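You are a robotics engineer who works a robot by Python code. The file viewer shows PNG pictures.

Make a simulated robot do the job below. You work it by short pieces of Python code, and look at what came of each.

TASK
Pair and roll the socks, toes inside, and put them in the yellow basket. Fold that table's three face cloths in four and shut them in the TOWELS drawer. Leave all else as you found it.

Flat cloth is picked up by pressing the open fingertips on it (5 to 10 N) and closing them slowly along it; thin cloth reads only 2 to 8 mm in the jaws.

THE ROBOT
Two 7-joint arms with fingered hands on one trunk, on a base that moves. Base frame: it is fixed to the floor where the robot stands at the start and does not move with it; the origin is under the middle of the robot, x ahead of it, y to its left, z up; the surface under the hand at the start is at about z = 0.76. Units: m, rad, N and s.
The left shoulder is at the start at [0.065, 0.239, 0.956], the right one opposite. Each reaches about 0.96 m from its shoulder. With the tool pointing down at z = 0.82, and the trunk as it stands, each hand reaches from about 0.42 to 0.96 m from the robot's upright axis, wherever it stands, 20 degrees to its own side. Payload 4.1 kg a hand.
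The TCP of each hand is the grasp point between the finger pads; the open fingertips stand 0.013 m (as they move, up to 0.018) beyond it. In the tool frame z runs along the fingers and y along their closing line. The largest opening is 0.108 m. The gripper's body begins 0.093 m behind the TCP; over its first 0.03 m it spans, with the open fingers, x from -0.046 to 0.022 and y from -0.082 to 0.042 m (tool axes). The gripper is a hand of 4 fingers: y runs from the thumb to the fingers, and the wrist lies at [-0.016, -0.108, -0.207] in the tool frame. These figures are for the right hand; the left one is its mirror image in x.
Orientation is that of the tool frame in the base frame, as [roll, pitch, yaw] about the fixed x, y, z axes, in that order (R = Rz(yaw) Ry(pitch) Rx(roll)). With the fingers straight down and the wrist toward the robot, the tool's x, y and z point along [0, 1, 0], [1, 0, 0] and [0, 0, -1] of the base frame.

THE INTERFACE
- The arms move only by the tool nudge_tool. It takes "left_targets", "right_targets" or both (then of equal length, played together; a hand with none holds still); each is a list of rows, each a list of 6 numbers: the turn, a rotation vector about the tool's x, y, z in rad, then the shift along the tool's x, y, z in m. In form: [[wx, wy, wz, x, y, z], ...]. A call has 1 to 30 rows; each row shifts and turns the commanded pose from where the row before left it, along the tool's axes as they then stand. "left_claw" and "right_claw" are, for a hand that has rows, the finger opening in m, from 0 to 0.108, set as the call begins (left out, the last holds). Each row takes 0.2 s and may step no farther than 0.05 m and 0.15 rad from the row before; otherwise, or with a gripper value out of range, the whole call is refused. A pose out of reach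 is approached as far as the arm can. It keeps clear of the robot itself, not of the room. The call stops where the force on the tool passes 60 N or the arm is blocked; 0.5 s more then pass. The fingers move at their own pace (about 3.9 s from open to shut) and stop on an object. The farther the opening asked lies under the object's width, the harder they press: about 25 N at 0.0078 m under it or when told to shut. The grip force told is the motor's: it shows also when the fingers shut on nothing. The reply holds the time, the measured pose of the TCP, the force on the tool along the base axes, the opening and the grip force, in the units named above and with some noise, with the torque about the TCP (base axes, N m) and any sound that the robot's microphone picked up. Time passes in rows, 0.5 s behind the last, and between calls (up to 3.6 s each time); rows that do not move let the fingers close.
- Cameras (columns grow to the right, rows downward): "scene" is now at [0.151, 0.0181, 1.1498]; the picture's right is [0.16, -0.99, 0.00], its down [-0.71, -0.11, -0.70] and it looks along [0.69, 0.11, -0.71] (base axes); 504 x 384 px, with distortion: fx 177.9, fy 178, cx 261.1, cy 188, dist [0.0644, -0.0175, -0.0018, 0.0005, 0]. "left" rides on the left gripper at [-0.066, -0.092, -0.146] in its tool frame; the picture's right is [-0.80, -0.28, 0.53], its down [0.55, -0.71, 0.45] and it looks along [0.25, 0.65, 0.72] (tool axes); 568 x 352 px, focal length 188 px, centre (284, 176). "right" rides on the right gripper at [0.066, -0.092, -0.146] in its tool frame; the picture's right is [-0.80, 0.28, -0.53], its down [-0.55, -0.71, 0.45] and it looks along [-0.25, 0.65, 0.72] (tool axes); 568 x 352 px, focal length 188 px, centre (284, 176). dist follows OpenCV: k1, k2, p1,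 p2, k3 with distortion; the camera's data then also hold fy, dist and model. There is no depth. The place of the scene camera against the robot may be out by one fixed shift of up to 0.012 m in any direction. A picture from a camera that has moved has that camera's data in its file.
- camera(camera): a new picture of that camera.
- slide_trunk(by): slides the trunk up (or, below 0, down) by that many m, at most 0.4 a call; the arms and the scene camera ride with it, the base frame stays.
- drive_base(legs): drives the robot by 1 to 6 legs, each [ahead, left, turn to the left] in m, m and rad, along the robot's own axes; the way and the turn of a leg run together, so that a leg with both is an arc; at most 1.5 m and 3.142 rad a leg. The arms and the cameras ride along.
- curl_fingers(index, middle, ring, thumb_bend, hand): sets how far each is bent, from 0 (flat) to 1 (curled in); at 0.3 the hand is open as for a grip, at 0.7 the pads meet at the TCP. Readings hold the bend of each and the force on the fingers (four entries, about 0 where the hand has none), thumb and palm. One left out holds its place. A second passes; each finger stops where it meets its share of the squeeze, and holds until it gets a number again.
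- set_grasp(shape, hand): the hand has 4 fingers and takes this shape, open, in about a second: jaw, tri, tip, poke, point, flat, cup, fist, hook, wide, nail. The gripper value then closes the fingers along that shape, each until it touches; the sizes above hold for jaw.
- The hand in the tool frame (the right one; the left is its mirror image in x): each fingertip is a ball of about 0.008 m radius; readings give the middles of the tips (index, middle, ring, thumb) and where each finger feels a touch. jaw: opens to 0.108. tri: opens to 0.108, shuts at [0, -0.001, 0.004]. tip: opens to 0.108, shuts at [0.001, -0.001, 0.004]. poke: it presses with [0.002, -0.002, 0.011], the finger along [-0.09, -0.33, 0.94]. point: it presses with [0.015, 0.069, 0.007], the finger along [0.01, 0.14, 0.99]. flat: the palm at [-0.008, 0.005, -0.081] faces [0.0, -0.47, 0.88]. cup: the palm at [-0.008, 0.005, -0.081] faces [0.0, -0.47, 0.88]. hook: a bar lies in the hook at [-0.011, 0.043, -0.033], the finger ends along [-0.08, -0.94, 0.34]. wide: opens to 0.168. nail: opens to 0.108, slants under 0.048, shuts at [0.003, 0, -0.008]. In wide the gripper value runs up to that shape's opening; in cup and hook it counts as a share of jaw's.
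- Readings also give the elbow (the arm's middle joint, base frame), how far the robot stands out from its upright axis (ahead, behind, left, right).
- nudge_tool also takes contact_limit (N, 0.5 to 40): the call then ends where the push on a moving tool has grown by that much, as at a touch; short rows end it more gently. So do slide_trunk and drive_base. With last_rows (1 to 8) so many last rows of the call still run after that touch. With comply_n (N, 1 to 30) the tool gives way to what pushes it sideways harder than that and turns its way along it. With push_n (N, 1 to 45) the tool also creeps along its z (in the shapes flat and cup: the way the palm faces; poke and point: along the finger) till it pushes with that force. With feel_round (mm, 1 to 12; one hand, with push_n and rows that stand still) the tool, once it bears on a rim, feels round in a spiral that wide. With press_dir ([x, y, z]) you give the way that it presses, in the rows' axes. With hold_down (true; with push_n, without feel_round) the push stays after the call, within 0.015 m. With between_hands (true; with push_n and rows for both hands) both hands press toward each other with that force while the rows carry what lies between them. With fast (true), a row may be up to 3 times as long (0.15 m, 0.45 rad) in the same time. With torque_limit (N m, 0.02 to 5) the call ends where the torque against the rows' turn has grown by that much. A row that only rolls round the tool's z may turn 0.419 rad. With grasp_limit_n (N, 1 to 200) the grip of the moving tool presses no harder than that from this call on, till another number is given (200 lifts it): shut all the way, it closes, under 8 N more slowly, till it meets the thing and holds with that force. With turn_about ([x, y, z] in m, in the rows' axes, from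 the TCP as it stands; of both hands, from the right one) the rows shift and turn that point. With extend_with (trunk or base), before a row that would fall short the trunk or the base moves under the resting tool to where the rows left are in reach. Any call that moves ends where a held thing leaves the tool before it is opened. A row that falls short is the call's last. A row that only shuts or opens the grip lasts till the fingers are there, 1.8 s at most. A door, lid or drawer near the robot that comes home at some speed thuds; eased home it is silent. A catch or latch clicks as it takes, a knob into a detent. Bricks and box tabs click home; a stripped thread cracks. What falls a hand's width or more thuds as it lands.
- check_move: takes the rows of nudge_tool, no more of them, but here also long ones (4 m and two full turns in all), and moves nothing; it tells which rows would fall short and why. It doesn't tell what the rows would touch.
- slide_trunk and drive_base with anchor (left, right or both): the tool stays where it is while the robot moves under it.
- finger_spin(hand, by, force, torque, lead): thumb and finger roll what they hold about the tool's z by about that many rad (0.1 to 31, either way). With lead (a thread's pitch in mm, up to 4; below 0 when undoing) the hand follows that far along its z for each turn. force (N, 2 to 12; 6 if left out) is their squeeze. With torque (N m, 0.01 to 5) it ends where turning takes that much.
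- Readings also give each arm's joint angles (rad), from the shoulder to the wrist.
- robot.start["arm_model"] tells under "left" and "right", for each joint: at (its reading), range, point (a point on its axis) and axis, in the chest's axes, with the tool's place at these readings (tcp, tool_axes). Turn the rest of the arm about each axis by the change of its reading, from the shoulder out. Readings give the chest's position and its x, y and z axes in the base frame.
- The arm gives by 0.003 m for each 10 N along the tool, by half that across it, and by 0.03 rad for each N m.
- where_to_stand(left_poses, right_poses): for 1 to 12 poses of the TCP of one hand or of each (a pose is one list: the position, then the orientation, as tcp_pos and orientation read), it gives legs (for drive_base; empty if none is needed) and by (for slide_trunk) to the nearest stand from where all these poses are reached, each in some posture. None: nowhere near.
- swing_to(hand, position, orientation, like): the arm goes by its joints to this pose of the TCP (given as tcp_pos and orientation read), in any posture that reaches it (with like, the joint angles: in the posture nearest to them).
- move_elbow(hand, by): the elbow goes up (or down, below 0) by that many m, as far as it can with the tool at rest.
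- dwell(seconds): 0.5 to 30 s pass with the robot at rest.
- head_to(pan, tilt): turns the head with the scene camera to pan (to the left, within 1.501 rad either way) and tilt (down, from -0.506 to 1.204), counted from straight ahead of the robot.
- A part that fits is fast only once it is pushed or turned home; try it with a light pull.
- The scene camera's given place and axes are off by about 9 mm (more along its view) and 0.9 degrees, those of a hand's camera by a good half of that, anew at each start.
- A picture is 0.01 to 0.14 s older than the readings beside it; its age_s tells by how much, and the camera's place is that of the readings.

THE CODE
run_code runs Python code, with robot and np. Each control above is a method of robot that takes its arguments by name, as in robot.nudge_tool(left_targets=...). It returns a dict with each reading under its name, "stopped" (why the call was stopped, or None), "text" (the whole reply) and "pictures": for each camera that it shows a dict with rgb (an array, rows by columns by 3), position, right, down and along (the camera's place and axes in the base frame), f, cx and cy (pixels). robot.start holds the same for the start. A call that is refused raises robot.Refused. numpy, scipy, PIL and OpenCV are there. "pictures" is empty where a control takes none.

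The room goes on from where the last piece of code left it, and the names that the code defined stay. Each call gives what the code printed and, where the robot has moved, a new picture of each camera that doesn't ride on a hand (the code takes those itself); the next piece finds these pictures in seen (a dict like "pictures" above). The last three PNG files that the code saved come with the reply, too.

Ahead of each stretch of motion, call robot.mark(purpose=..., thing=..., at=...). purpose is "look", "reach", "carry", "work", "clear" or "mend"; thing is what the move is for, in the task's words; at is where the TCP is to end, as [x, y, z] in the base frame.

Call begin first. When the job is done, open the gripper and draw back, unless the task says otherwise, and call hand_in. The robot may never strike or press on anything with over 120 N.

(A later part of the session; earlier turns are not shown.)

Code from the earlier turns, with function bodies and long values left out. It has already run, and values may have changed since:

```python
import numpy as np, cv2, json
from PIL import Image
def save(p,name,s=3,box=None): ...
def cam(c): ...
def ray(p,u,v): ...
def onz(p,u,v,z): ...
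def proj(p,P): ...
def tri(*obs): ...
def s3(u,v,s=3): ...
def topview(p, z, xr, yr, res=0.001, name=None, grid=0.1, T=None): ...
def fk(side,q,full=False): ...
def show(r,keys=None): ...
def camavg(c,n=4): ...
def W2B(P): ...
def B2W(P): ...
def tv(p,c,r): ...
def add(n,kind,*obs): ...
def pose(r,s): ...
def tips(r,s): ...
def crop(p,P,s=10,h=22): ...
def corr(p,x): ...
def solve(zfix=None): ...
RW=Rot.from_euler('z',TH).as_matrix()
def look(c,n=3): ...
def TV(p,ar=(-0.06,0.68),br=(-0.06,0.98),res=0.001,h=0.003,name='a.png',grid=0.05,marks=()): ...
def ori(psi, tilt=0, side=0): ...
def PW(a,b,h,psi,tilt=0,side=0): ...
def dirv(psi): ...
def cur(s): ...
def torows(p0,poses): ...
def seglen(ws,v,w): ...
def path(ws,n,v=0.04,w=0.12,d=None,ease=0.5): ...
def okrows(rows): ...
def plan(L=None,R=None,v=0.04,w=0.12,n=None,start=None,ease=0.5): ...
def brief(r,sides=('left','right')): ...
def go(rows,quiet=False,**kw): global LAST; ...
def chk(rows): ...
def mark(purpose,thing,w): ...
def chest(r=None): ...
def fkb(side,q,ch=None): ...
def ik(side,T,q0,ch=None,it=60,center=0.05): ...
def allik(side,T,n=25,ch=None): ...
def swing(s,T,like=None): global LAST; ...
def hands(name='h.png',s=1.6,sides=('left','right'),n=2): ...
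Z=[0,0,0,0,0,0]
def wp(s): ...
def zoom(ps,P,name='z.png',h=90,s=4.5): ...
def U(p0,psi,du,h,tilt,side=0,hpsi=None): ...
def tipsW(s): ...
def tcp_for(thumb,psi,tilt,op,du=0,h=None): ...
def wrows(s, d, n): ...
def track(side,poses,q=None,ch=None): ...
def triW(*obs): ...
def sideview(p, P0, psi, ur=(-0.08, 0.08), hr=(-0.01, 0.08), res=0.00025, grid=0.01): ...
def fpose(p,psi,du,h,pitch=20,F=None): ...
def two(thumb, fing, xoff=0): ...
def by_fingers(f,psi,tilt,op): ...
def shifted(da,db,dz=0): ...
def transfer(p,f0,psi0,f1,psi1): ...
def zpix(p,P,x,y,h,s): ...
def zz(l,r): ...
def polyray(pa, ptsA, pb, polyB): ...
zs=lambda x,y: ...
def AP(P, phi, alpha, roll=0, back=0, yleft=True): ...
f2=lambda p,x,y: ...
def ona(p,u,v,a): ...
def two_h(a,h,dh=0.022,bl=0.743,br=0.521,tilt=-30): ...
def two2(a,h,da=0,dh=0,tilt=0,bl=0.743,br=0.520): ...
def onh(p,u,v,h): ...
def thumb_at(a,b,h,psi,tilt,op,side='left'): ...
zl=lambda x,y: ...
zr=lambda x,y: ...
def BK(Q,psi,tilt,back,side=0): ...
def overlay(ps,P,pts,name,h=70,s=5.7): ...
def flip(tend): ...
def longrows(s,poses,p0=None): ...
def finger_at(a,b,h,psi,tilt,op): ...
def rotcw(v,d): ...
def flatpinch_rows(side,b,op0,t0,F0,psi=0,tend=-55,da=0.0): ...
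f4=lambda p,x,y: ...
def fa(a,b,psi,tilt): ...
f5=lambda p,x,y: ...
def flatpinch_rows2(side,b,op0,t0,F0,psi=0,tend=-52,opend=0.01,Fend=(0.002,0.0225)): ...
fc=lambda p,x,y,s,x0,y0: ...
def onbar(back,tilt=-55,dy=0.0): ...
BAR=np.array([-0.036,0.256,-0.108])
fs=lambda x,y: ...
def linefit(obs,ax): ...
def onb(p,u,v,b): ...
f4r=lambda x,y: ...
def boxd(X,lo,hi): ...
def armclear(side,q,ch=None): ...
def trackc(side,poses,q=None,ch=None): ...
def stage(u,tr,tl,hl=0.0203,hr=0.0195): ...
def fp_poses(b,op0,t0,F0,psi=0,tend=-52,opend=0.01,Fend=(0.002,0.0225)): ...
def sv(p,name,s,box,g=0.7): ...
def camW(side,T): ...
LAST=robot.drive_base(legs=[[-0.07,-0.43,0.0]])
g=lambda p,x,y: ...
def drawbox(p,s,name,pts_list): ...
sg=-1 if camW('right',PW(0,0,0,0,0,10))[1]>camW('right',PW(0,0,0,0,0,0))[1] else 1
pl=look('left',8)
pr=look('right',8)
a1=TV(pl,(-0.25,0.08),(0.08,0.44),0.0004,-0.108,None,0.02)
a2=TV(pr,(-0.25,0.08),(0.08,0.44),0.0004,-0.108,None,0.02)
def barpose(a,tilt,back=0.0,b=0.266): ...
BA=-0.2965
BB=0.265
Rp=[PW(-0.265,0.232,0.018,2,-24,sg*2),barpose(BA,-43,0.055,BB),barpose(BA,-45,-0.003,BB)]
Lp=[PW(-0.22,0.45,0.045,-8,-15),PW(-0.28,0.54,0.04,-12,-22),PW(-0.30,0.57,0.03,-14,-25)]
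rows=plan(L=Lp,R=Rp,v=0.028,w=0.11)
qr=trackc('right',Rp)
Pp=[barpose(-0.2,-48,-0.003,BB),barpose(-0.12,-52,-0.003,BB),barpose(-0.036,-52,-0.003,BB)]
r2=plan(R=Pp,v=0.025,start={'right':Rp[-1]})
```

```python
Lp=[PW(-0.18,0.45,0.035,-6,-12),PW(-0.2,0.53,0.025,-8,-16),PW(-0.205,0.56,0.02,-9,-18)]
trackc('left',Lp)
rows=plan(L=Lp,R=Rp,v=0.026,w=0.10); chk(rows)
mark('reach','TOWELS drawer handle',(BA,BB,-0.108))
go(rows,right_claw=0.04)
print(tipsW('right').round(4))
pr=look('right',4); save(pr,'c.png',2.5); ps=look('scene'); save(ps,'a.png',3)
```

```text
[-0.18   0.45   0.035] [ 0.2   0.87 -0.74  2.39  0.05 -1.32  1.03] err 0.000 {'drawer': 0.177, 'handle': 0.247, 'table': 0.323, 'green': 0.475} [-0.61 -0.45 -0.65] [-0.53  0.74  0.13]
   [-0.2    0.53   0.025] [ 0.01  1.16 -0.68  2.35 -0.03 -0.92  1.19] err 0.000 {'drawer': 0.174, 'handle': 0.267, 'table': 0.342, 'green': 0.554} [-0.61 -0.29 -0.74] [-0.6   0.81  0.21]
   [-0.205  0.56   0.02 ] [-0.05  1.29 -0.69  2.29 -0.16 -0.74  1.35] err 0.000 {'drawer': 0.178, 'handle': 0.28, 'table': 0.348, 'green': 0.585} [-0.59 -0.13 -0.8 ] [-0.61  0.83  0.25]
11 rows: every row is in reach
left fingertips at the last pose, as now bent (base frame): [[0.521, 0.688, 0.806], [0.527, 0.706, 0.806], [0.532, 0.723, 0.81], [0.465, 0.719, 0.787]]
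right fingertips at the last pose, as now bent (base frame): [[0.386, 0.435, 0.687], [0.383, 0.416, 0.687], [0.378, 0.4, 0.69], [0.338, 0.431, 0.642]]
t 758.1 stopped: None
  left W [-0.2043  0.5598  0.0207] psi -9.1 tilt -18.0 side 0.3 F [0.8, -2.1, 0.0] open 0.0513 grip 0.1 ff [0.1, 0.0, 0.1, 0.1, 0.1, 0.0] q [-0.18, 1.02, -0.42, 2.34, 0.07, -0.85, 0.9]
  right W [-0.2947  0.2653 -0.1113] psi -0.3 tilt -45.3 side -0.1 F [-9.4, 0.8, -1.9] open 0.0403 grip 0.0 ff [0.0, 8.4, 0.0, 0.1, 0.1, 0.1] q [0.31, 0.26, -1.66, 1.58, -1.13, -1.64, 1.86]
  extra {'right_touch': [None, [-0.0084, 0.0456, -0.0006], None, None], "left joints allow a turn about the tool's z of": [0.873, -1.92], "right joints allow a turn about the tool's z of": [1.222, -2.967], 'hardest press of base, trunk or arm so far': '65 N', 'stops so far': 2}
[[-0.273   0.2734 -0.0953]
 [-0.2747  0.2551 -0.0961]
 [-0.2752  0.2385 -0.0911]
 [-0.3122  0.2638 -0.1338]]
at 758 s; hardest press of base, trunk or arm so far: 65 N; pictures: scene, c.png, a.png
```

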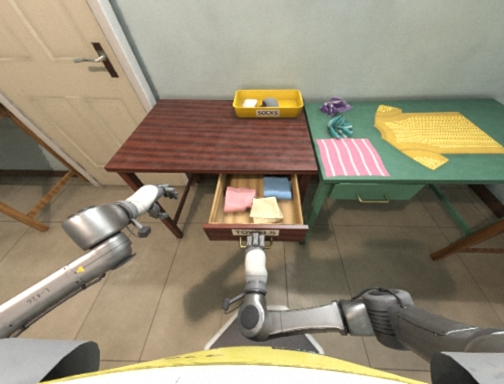

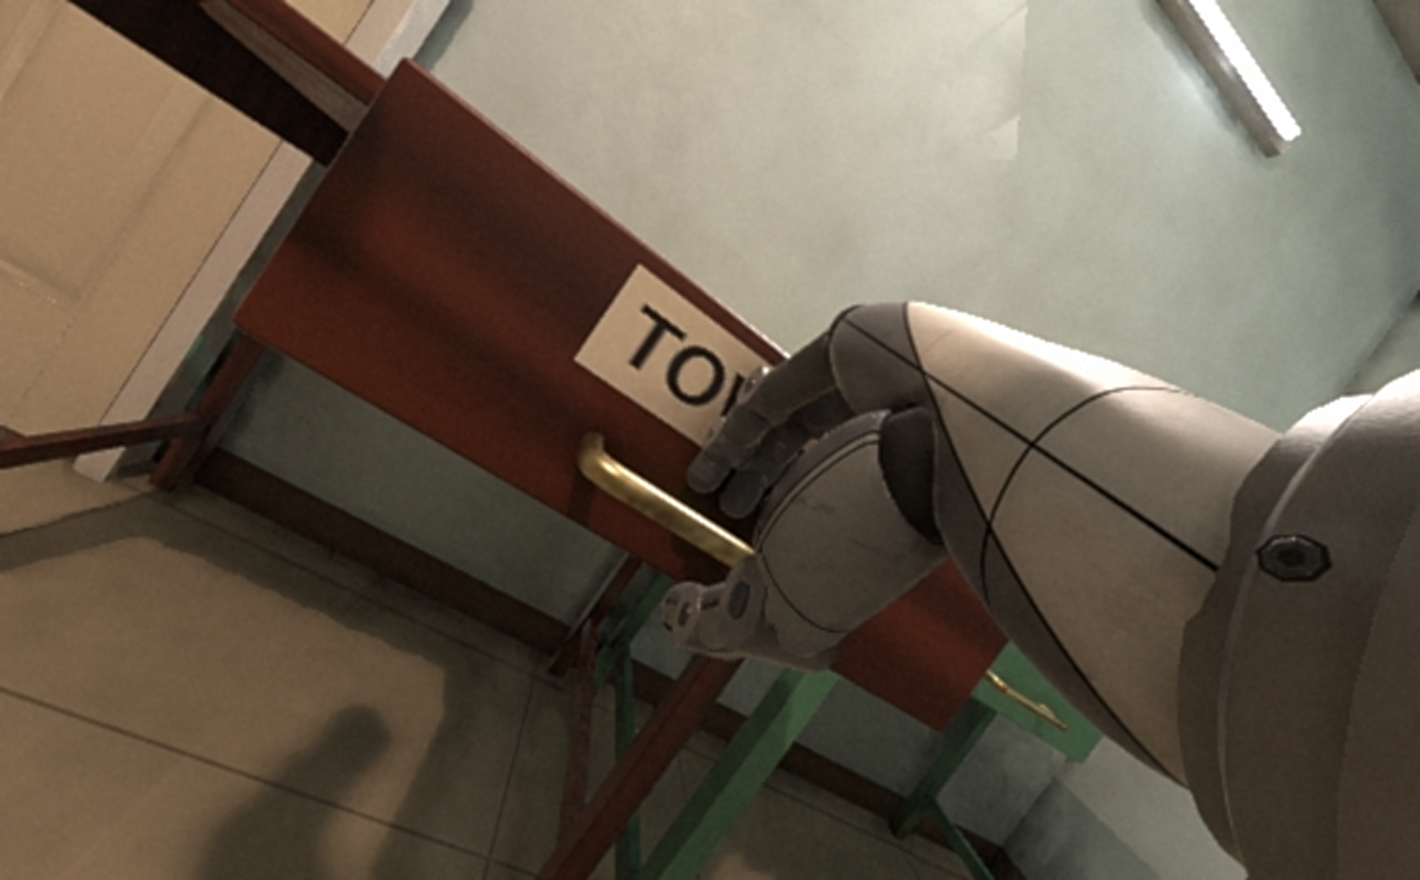

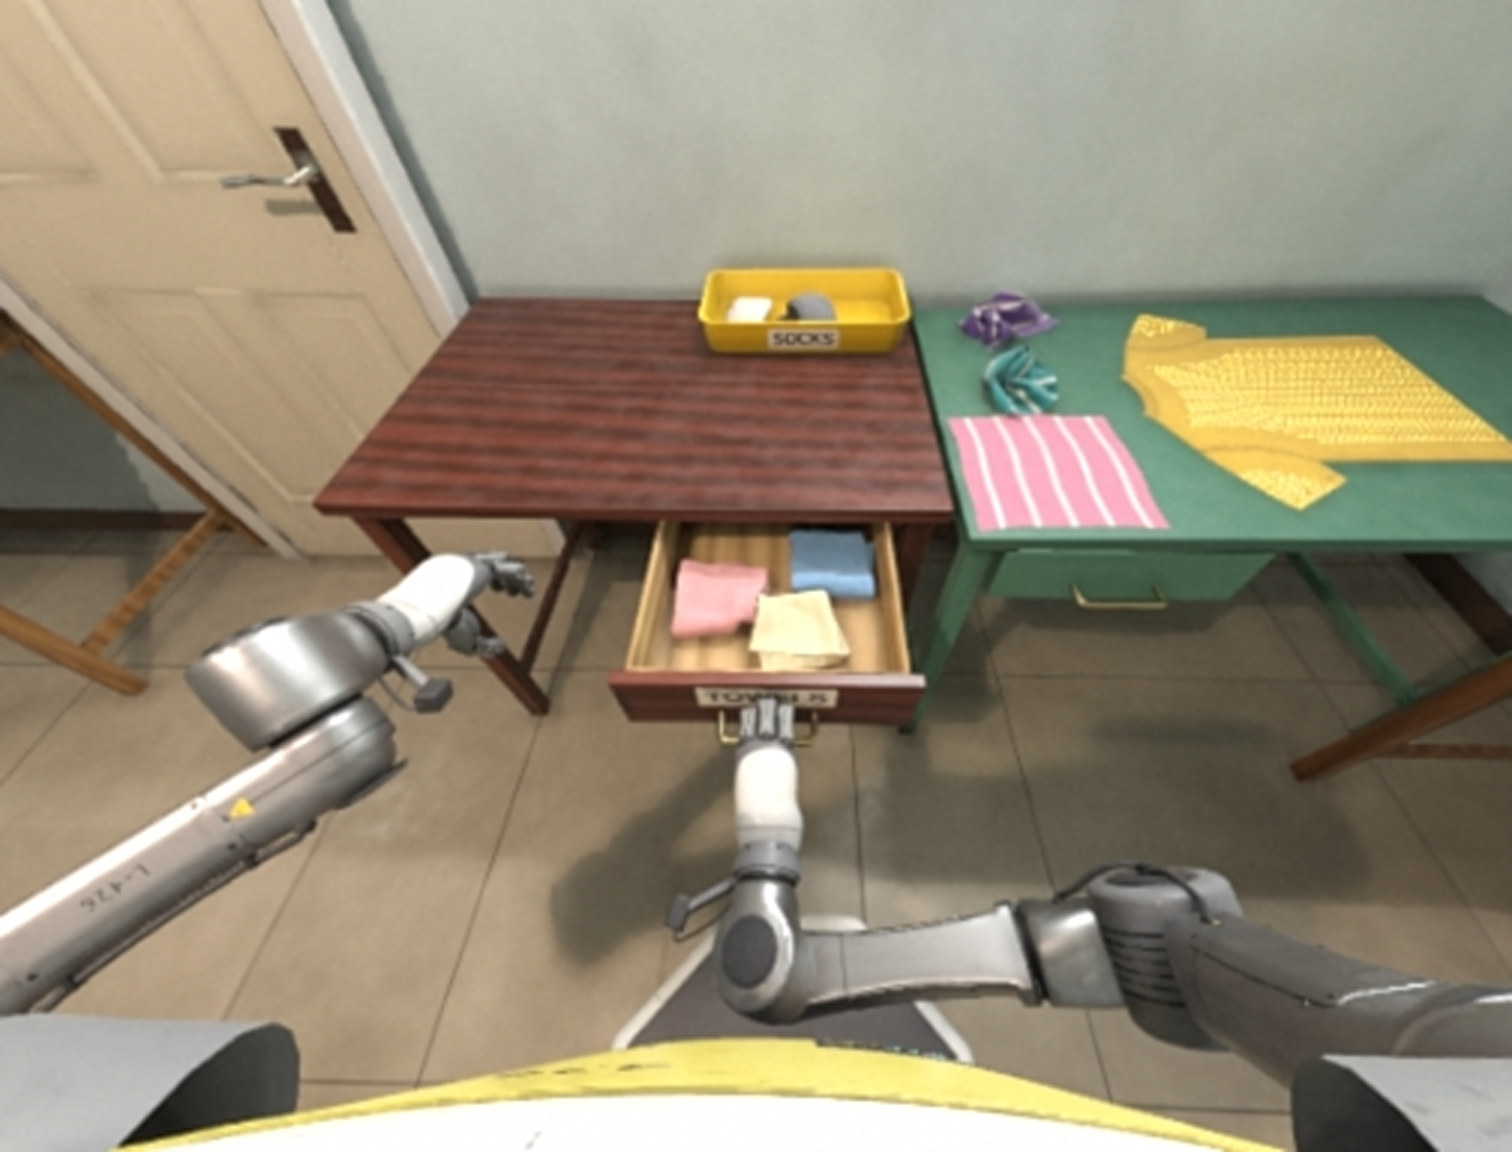

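```python
Pp=[barpose(-0.056,-45,-0.003,BB)]
r2=plan(R=Pp,v=0.02); chk(r2)
mark('reach','TOWELS drawer handle',(BA,BB,-0.108))
go({'right_targets':[Z]*4},right_claw=0.0)
print(tipsW('right').round(4),LAST.get('right_touch'))
if LAST['right_opening']>0.003 and not LAST['stopped']:
    mark('work','TOWELS drawer',(-0.034,BB,-0.111))
    go(r2)
    print(tipsW('right').round(4),LAST.get('right_touch'))
pr=look('right',4); save(pr,'c.png',2.5); pl=look('left',4); save(pl,'b.png',2.5)
```

```text
13 rows: every row is in reach
right fingertips at the last pose, as now bent (base frame): [[0.622, 0.397, 0.681], [0.618, 0.378, 0.679], [0.614, 0.362, 0.684], [0.581, 0.392, 0.643]]
t 761.2 stopped: None
  right W [-0.2906  0.2649 -0.1153] psi -0.1 tilt -44.6 side -0.3 F [1.8, -0.9, -5.0] open 0.0 grip 24.6 ff [12.3, 4.2, 3.1, 0.1, 22.5, 0.1] q [0.31, 0.26, -1.66, 1.58, -1.12, -1.63, 1.87]
  extra {'left_mean force': [1.24, -1.76, 0.11], 'right_mean force': [-0.76, 0.01, -2.75], 'right_touch': [[0.0073, 0.0017, -0.0049], [-0.0109, 0.0001, -0.0032], [-0.027, 0.0007, -0.0032], [0.0017, -0.0071, -0.0057]], "right joints allow a turn about the tool's z of": [1.222, -2.967], 'hardest press of base, trunk or arm so far': '65 N', 'stops so far': 2}
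[[-0.2865  0.2731 -0.1161]
 [-0.2889  0.2533 -0.1181]
 [-0.2867  0.238  -0.1118]
 [-0.2961  0.2666 -0.1228]] [[0.0073, 0.0017, -0.0049], [-0.0109, 0.0001, -0.0032], [-0.027, 0.0007, -0.0032], [0.0017, -0.0071, -0.0057]]
at 761 s; hardest press of base, trunk or arm so far: 65 N; pictures: scene, c.png, b.png
```

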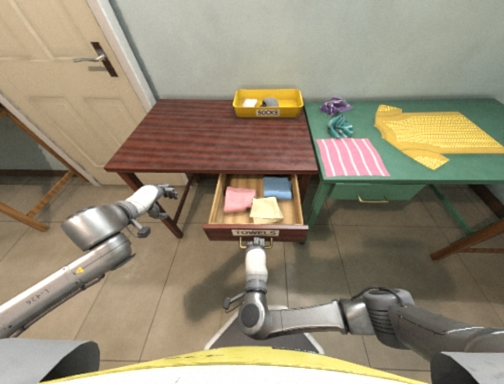

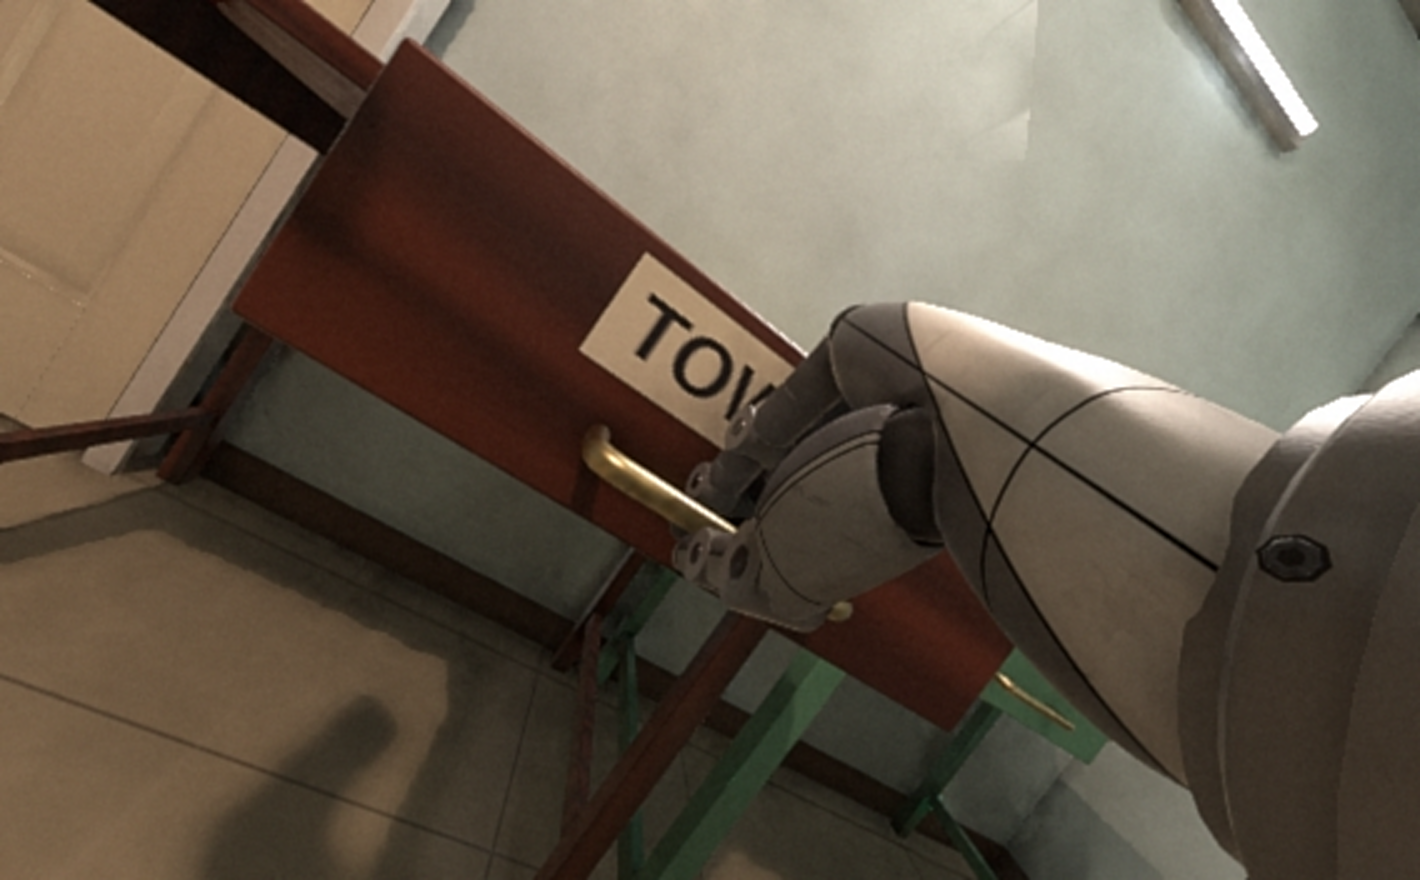

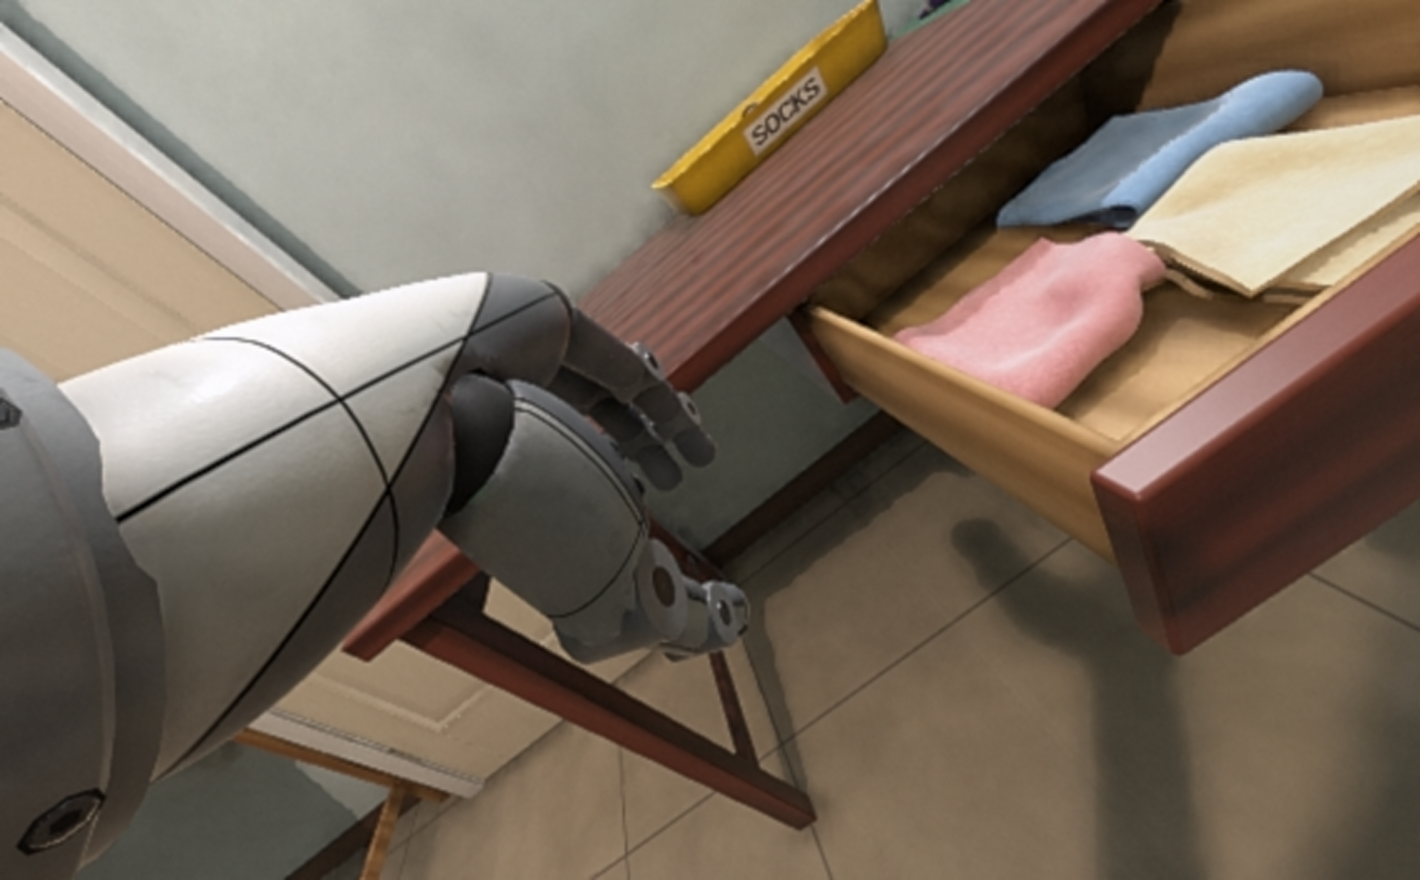

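```python
P0,R0=cur('right')
r2=plan(R=[(P0+RW@np.array([0.238,0,0.001]),R0)],v=0.02)
mark('work','TOWELS drawer',(-0.031,BB,-0.115))
go(r2)
print(tipsW('right').round(4),LAST.get('right_touch'))
if not LAST['stopped']:
    go({'right_targets':wrows('right',[0.04,0,0],10)},contact_limit=10)
    print(tipsW('right').round(4),LAST.get('right_touch'))
pr=look('right',4); save(pr,'c.png',2.5); pl=look('left',4); save(pl,'b.png',2.5)
```

```text
t 764.1 stopped: None
  right W [-0.0579  0.2655 -0.1156] psi -0.1 tilt -44.7 side -0.3 F [-11.2, 1.2, -12.0] open 0.0 grip 25.1 ff [0.6, 0.0, 1.0, 0.0, 31.9, 0.0] q [0.61, 0.22, -1.46, 1.2, -0.87, -1.26, 2.01]
  extra {'right_touch': [[0.005, 0.0029, -0.012], None, [-0.0277, -0.003, -0.0077], [0.0004, -0.0105, -0.0054]], "right joints allow a turn about the tool's z of": [1.047, -3.665], 'hardest press of base, trunk or arm so far': '65 N', 'stops so far': 2}
[[-0.0574  0.2717 -0.1196]
 [-0.0603  0.2554 -0.1183]
 [-0.06    0.2395 -0.1167]
 [-0.0642  0.2662 -0.1252]] [[0.005, 0.0029, -0.012], None, [-0.0277, -0.003, -0.0077], [0.0004, -0.0105, -0.0054]]
t 766.6 stopped: None
  right W [-0.0199  0.2657 -0.1157] psi 0.0 tilt -44.7 side -0.3 F [-14.9, 3.3, -11.2] open 0.0 grip 25.4 ff [0.4, 0.0, 0.1, 0.0, 32.5, 0.0] q [0.67, 0.2, -1.45, 1.09, -0.84, -1.18, 2.06]
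  extra {'right_touch': [[0.0049, 0.0017, -0.0131], None, None, [0.0005, -0.0111, -0.0071]], "right joints allow a turn about the tool's z of": [1.047, -3.84], 'heard': 'thud', 'hardest press of base, trunk or arm so far': '65 N', 'stops so far': 2}
[[-0.0208  0.2717 -0.1191]
 [-0.0221  0.2557 -0.1197]
 [-0.0237  0.2391 -0.1166]
 [-0.0263  0.2654 -0.1271]] [[0.0049, 0.0017, -0.0131], None, None, [0.0005, -0.0111, -0.0071]]
at 767 s; hardest press of base, trunk or arm so far: 65 N; pictures: scene, c.png, b.png
```

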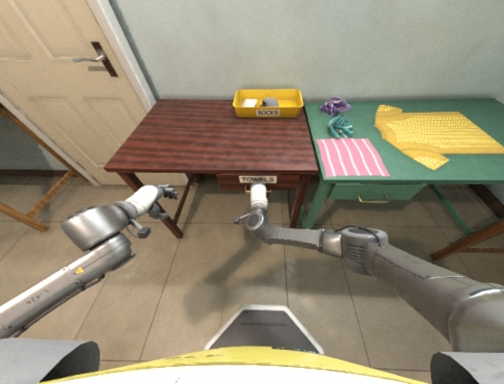

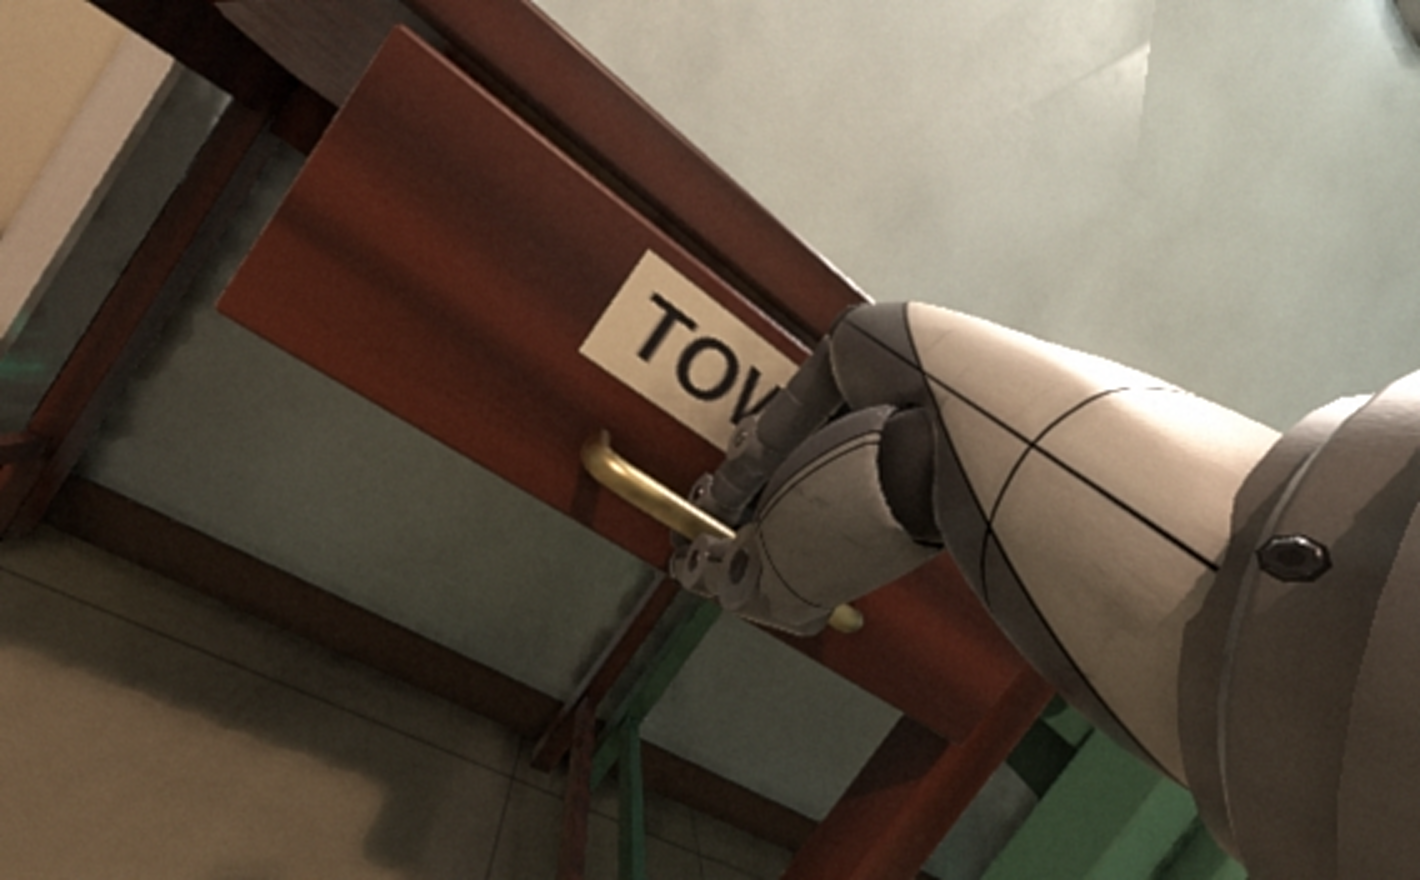

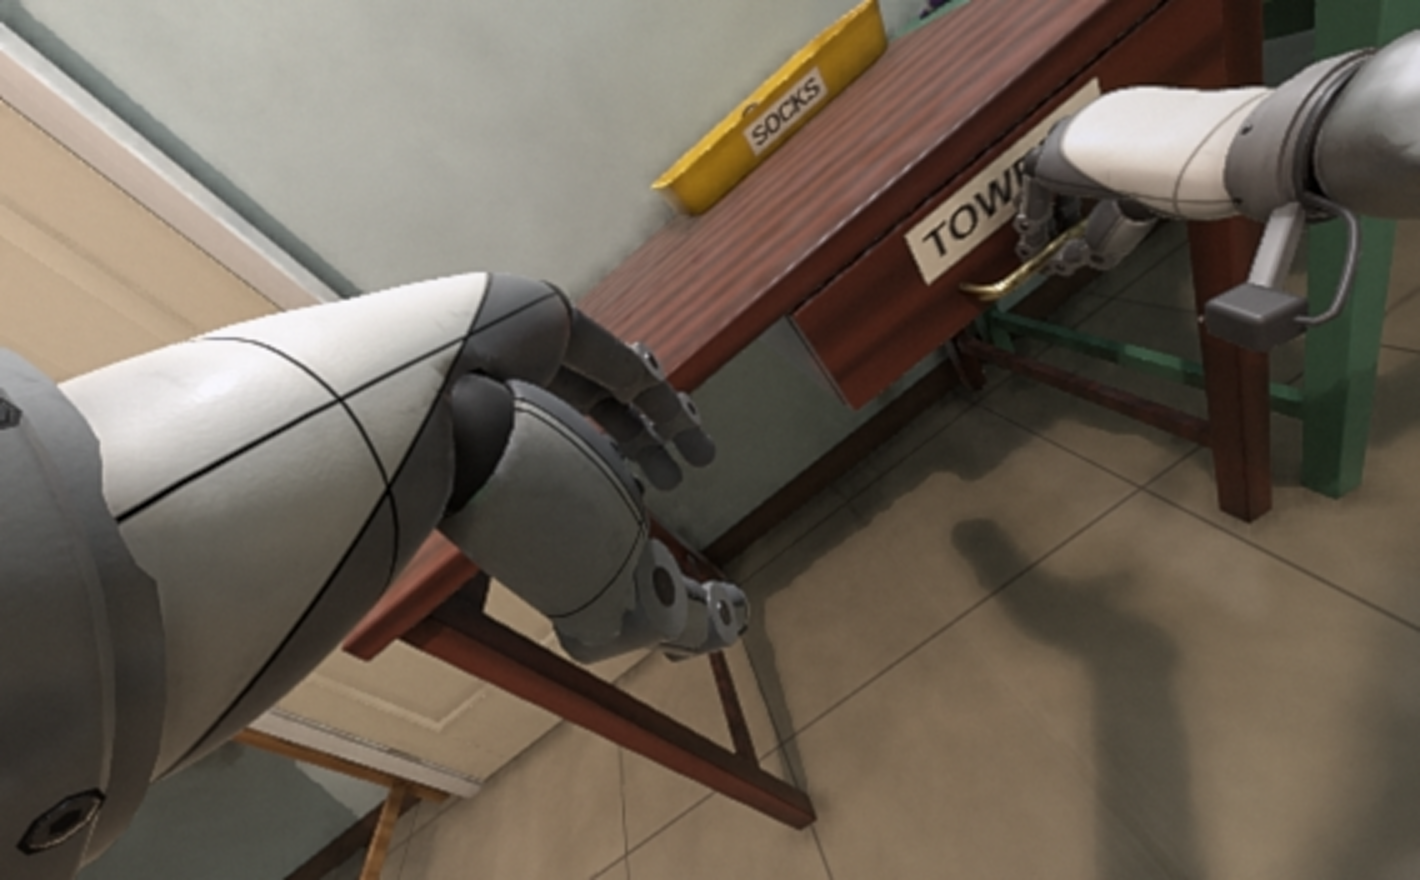

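```python
pr=look('right',8); pl=look('left',8)
print('panel bottom-left',triW(g(pl,857,409),g(pr,216,308)))
print('label bottom-left',triW(g(pl,927,285),g(pr,579,351)))
print('label top-left',triW(g(pl,905,236),g(pr,649,249)))
print('table corner left bottom',onh(*g(pl,367,660),-0.03))
print('table edge top', onh(*g(pr,600,68),0.0), onh(*g(pr,800,238),0.0))
sv(pl,'b.png',12,(295,100,385,175),0.7); sv(pr,'c.png',8,(60,0,260,140),0.6)
p0=robot.start['pictures']; print(p0.keys())
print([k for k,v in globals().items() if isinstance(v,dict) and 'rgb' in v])
```

```text
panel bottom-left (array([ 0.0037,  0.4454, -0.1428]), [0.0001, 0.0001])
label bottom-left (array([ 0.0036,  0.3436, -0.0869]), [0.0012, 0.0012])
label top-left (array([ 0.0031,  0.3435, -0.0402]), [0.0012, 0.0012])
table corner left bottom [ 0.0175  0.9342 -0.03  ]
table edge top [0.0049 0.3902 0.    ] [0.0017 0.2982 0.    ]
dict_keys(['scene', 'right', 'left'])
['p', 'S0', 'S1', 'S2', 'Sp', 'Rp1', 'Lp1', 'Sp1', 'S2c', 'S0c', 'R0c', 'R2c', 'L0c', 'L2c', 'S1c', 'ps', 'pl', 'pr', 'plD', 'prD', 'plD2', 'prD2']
at 767 s; hardest press of base, trunk or arm so far: 65 N; pictures: b.png, c.png
```

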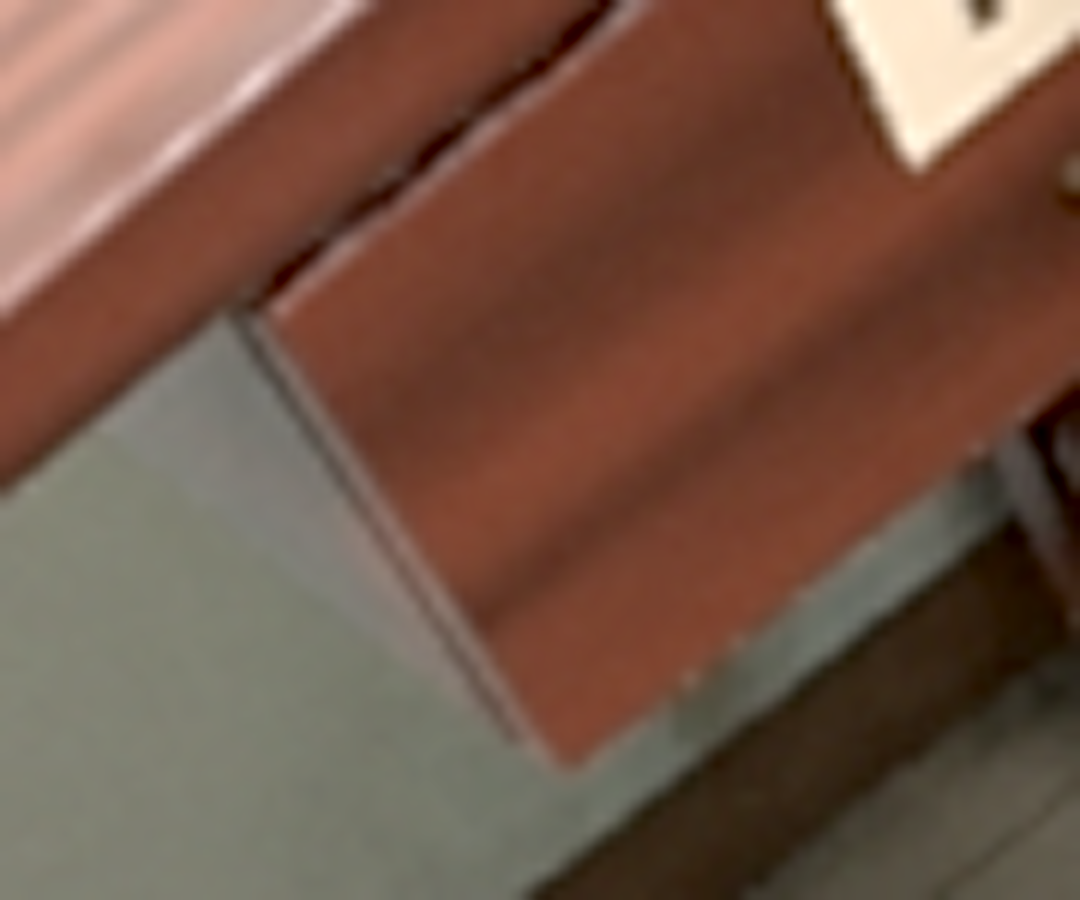

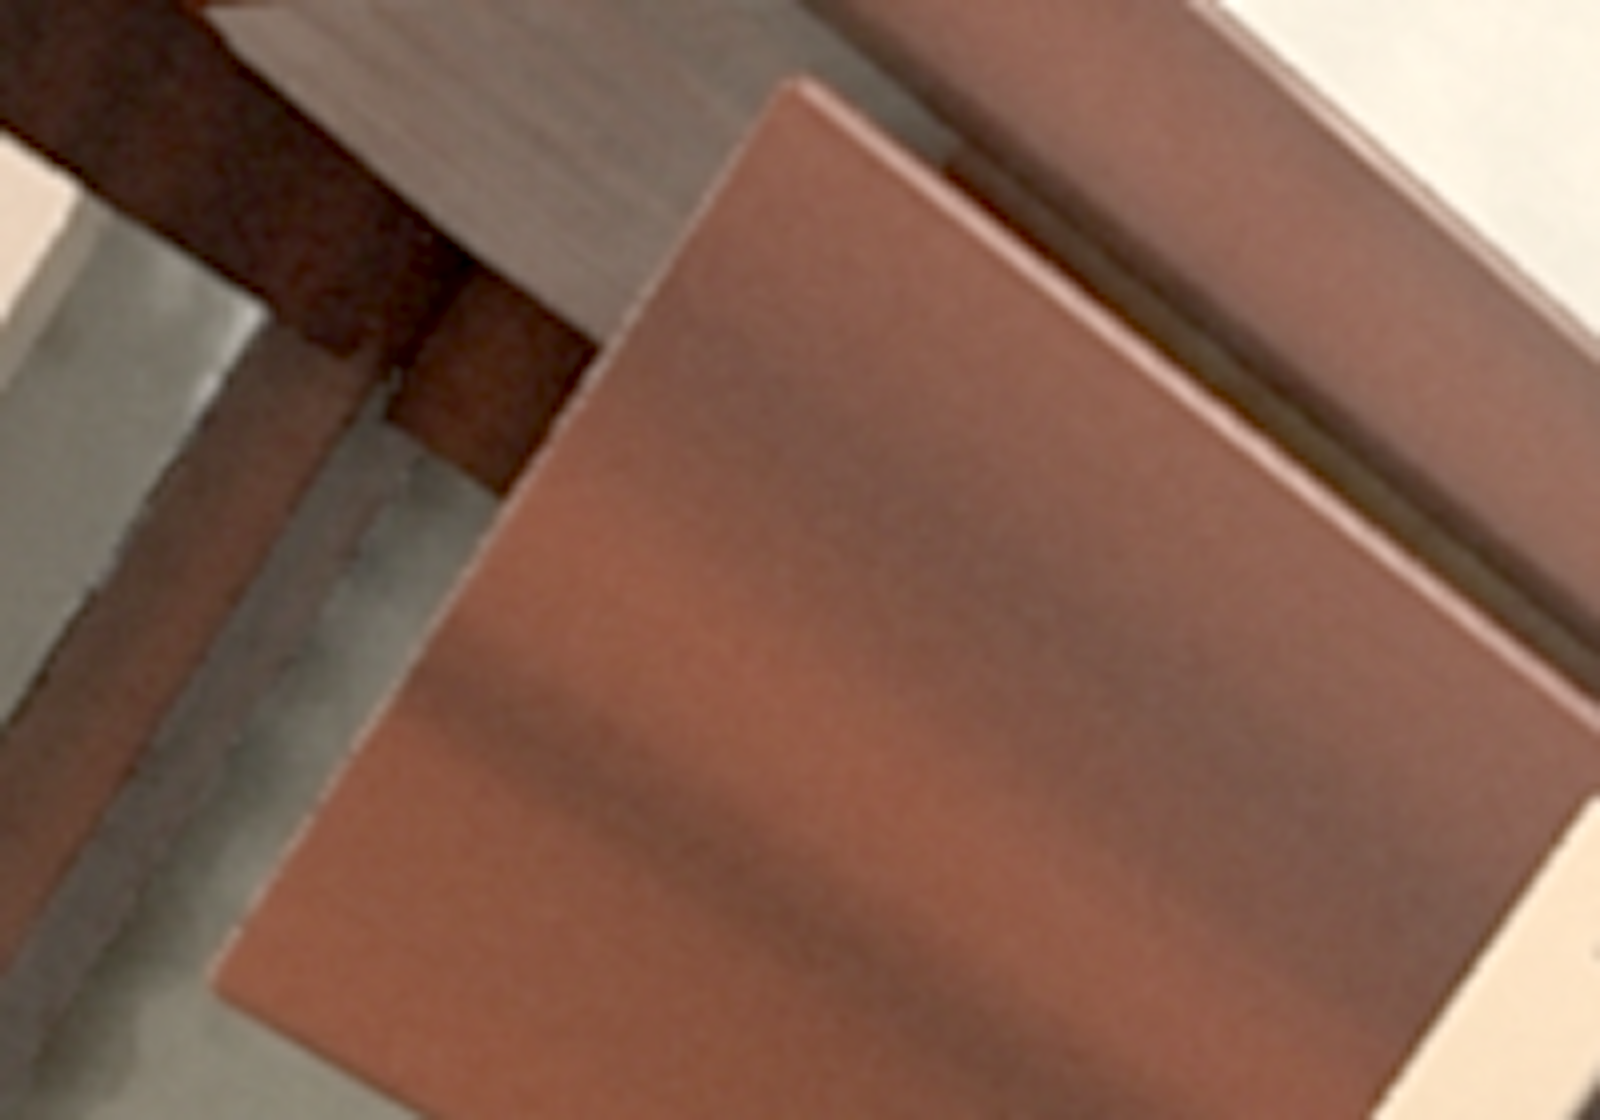

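```python
mark('work','TOWELS drawer',(-0.016,BB,-0.115))
go({'right_targets':wrows('right',[0.009,0,0],3)},contact_limit=7)
print(tipsW('right').round(4),LAST.get('right_touch'))
pl2=look('left',8)
import cv2
A=cv2.cvtColor(pl['rgb'],cv2.COLOR_RGB2GRAY).astype(np.float32); B=cv2.cvtColor(pl2['rgb'],cv2.COLOR_RGB2GRAY).astype(np.float32)
for nm,(x0,y0,x1,y1) in {'label':(356,70,400,120),'basket':(256,20,340,90)}.items():
    w=np.eye(2,3,dtype=np.float32)
    cc,w=cv2.findTransformECC(A[y0:y1,x0:x1],B[y0:y1,x0:x1],w,cv2.MOTION_TRANSLATION); print(nm,w[:,2].round(2))
print('px per 1 mm',(proj(pl,W2B([0.0045,0.3436,-0.06]))-proj(pl,W2B([0.0035,0.3436,-0.06]))).round(2))
```

```text
t 767.6 stopped: stopped in row 3 (right hand): the force on the tool changed by as much as was asked; the commanded pose now lies on the row's line, as far along as the tool got
  right W [-0.0189  0.2654 -0.1192] psi 0.1 tilt -44.9 side -0.3 F [-8.0, -0.2, -3.8] open 0.0 grip 25.1 ff [1.9, 0.0, 0.0, 0.1, 27.3, 0.0] q [0.67, 0.19, -1.45, 1.07, -0.86, -1.18, 2.08]
  extra {'right_touch': [[0.0087, -0.0019, -0.016], None, None, [0.0005, -0.0083, -0.0041]], "right joints allow a turn about the tool's z of": [1.047, -3.84], 'hardest press of base, trunk or arm so far': '65 N', 'stops so far': 2, 'stopped in row 3 (right hand)': "the force on the tool changed by as much as was asked; the commanded pose now lies on the row's line, as far along as the tool got"}
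[[-0.0169  0.2732 -0.1218]
 [-0.0204  0.2568 -0.1223]
 [-0.0226  0.2388 -0.1201]
 [-0.0253  0.2657 -0.1275]] [[0.0087, -0.0019, -0.016], None, None, [0.0005, -0.0083, -0.0041]]
label [-0.09  0.05]
basket [-0.07  0.02]
px per 1 mm [[-0.31 -0.05]]
at 768 s; hardest press of base, trunk or arm so far: 65 N; pictures: scene
```

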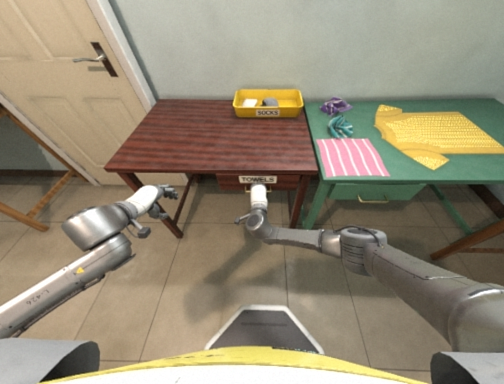

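```python
P0,R0=cur('right')
ra=wrows('right',[-0.004,0,0.003],4)+wrows('right',[-0.018,0,0.013],3)
P1=(P0+RW@np.array([-0.022,0,0.016]),R0)
Rq=[(P0+RW@np.array([-0.065,0,0.05]),R0),PW(-0.16,0.2,-0.025,2,-38),PW(-0.21,0.11,0.0,6,-30)]
r2=plan(R=Rq,v=0.028,w=0.1,start={'right':P1})
rows={'right_targets':ra+r2['right_targets']}; chk(rows)
mark('clear','TOWELS drawer',(-0.21,0.11,0.0))
go(rows,right_claw=0.04)
pl3=look('left',8); B=cv2.cvtColor(pl3['rgb'],cv2.COLOR_RGB2GRAY).astype(np.float32)
for nm,(x0,y0,x1,y1) in {'label':(356,84,385,120),'basket':(256,20,340,90)}.items():
    w=np.eye(2,3,dtype=np.float32)
    cc,w=cv2.findTransformECC(A[y0:y1,x0:x1],B[y0:y1,x0:x1],w,cv2.MOTION_TRANSLATION); print(nm,w[:,2].round(2))
ps=look('scene',8); save(ps,'a.png',3); save(pl3,'b.png',2.5); sv(ps,'c.png',14,(222,80,316,126),1)
```

```text
17 rows: every row is in reach
right fingertips at the last pose, as now bent (base frame): [[0.417, 0.272, 0.779], [0.413, 0.255, 0.778], [0.411, 0.237, 0.782], [0.409, 0.266, 0.775]]
t 771.5 stopped: None
  right W [-0.2092  0.1104  0.0032] psi 5.8 tilt -29.9 side 0.3 F [0.5, 0.2, 1.0] open 0.0423 grip 0.1 ff [0.1, 0.1, 0.0, 0.1, 0.0, 0.0] q [0.44, 0.8, -1.41, 2.24, -0.64, -1.4, 1.6]
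  extra {"right joints allow a turn about the tool's z of": [1.571, -2.443], 'hardest press of base, trunk or arm so far': '65 N', 'stops so far': 2}
label [-0.23  0.37]
basket [-0.1   0.34]
at 772 s; hardest press of base, trunk or arm so far: 65 N; pictures: scene, a.png, b.png, c.png
```

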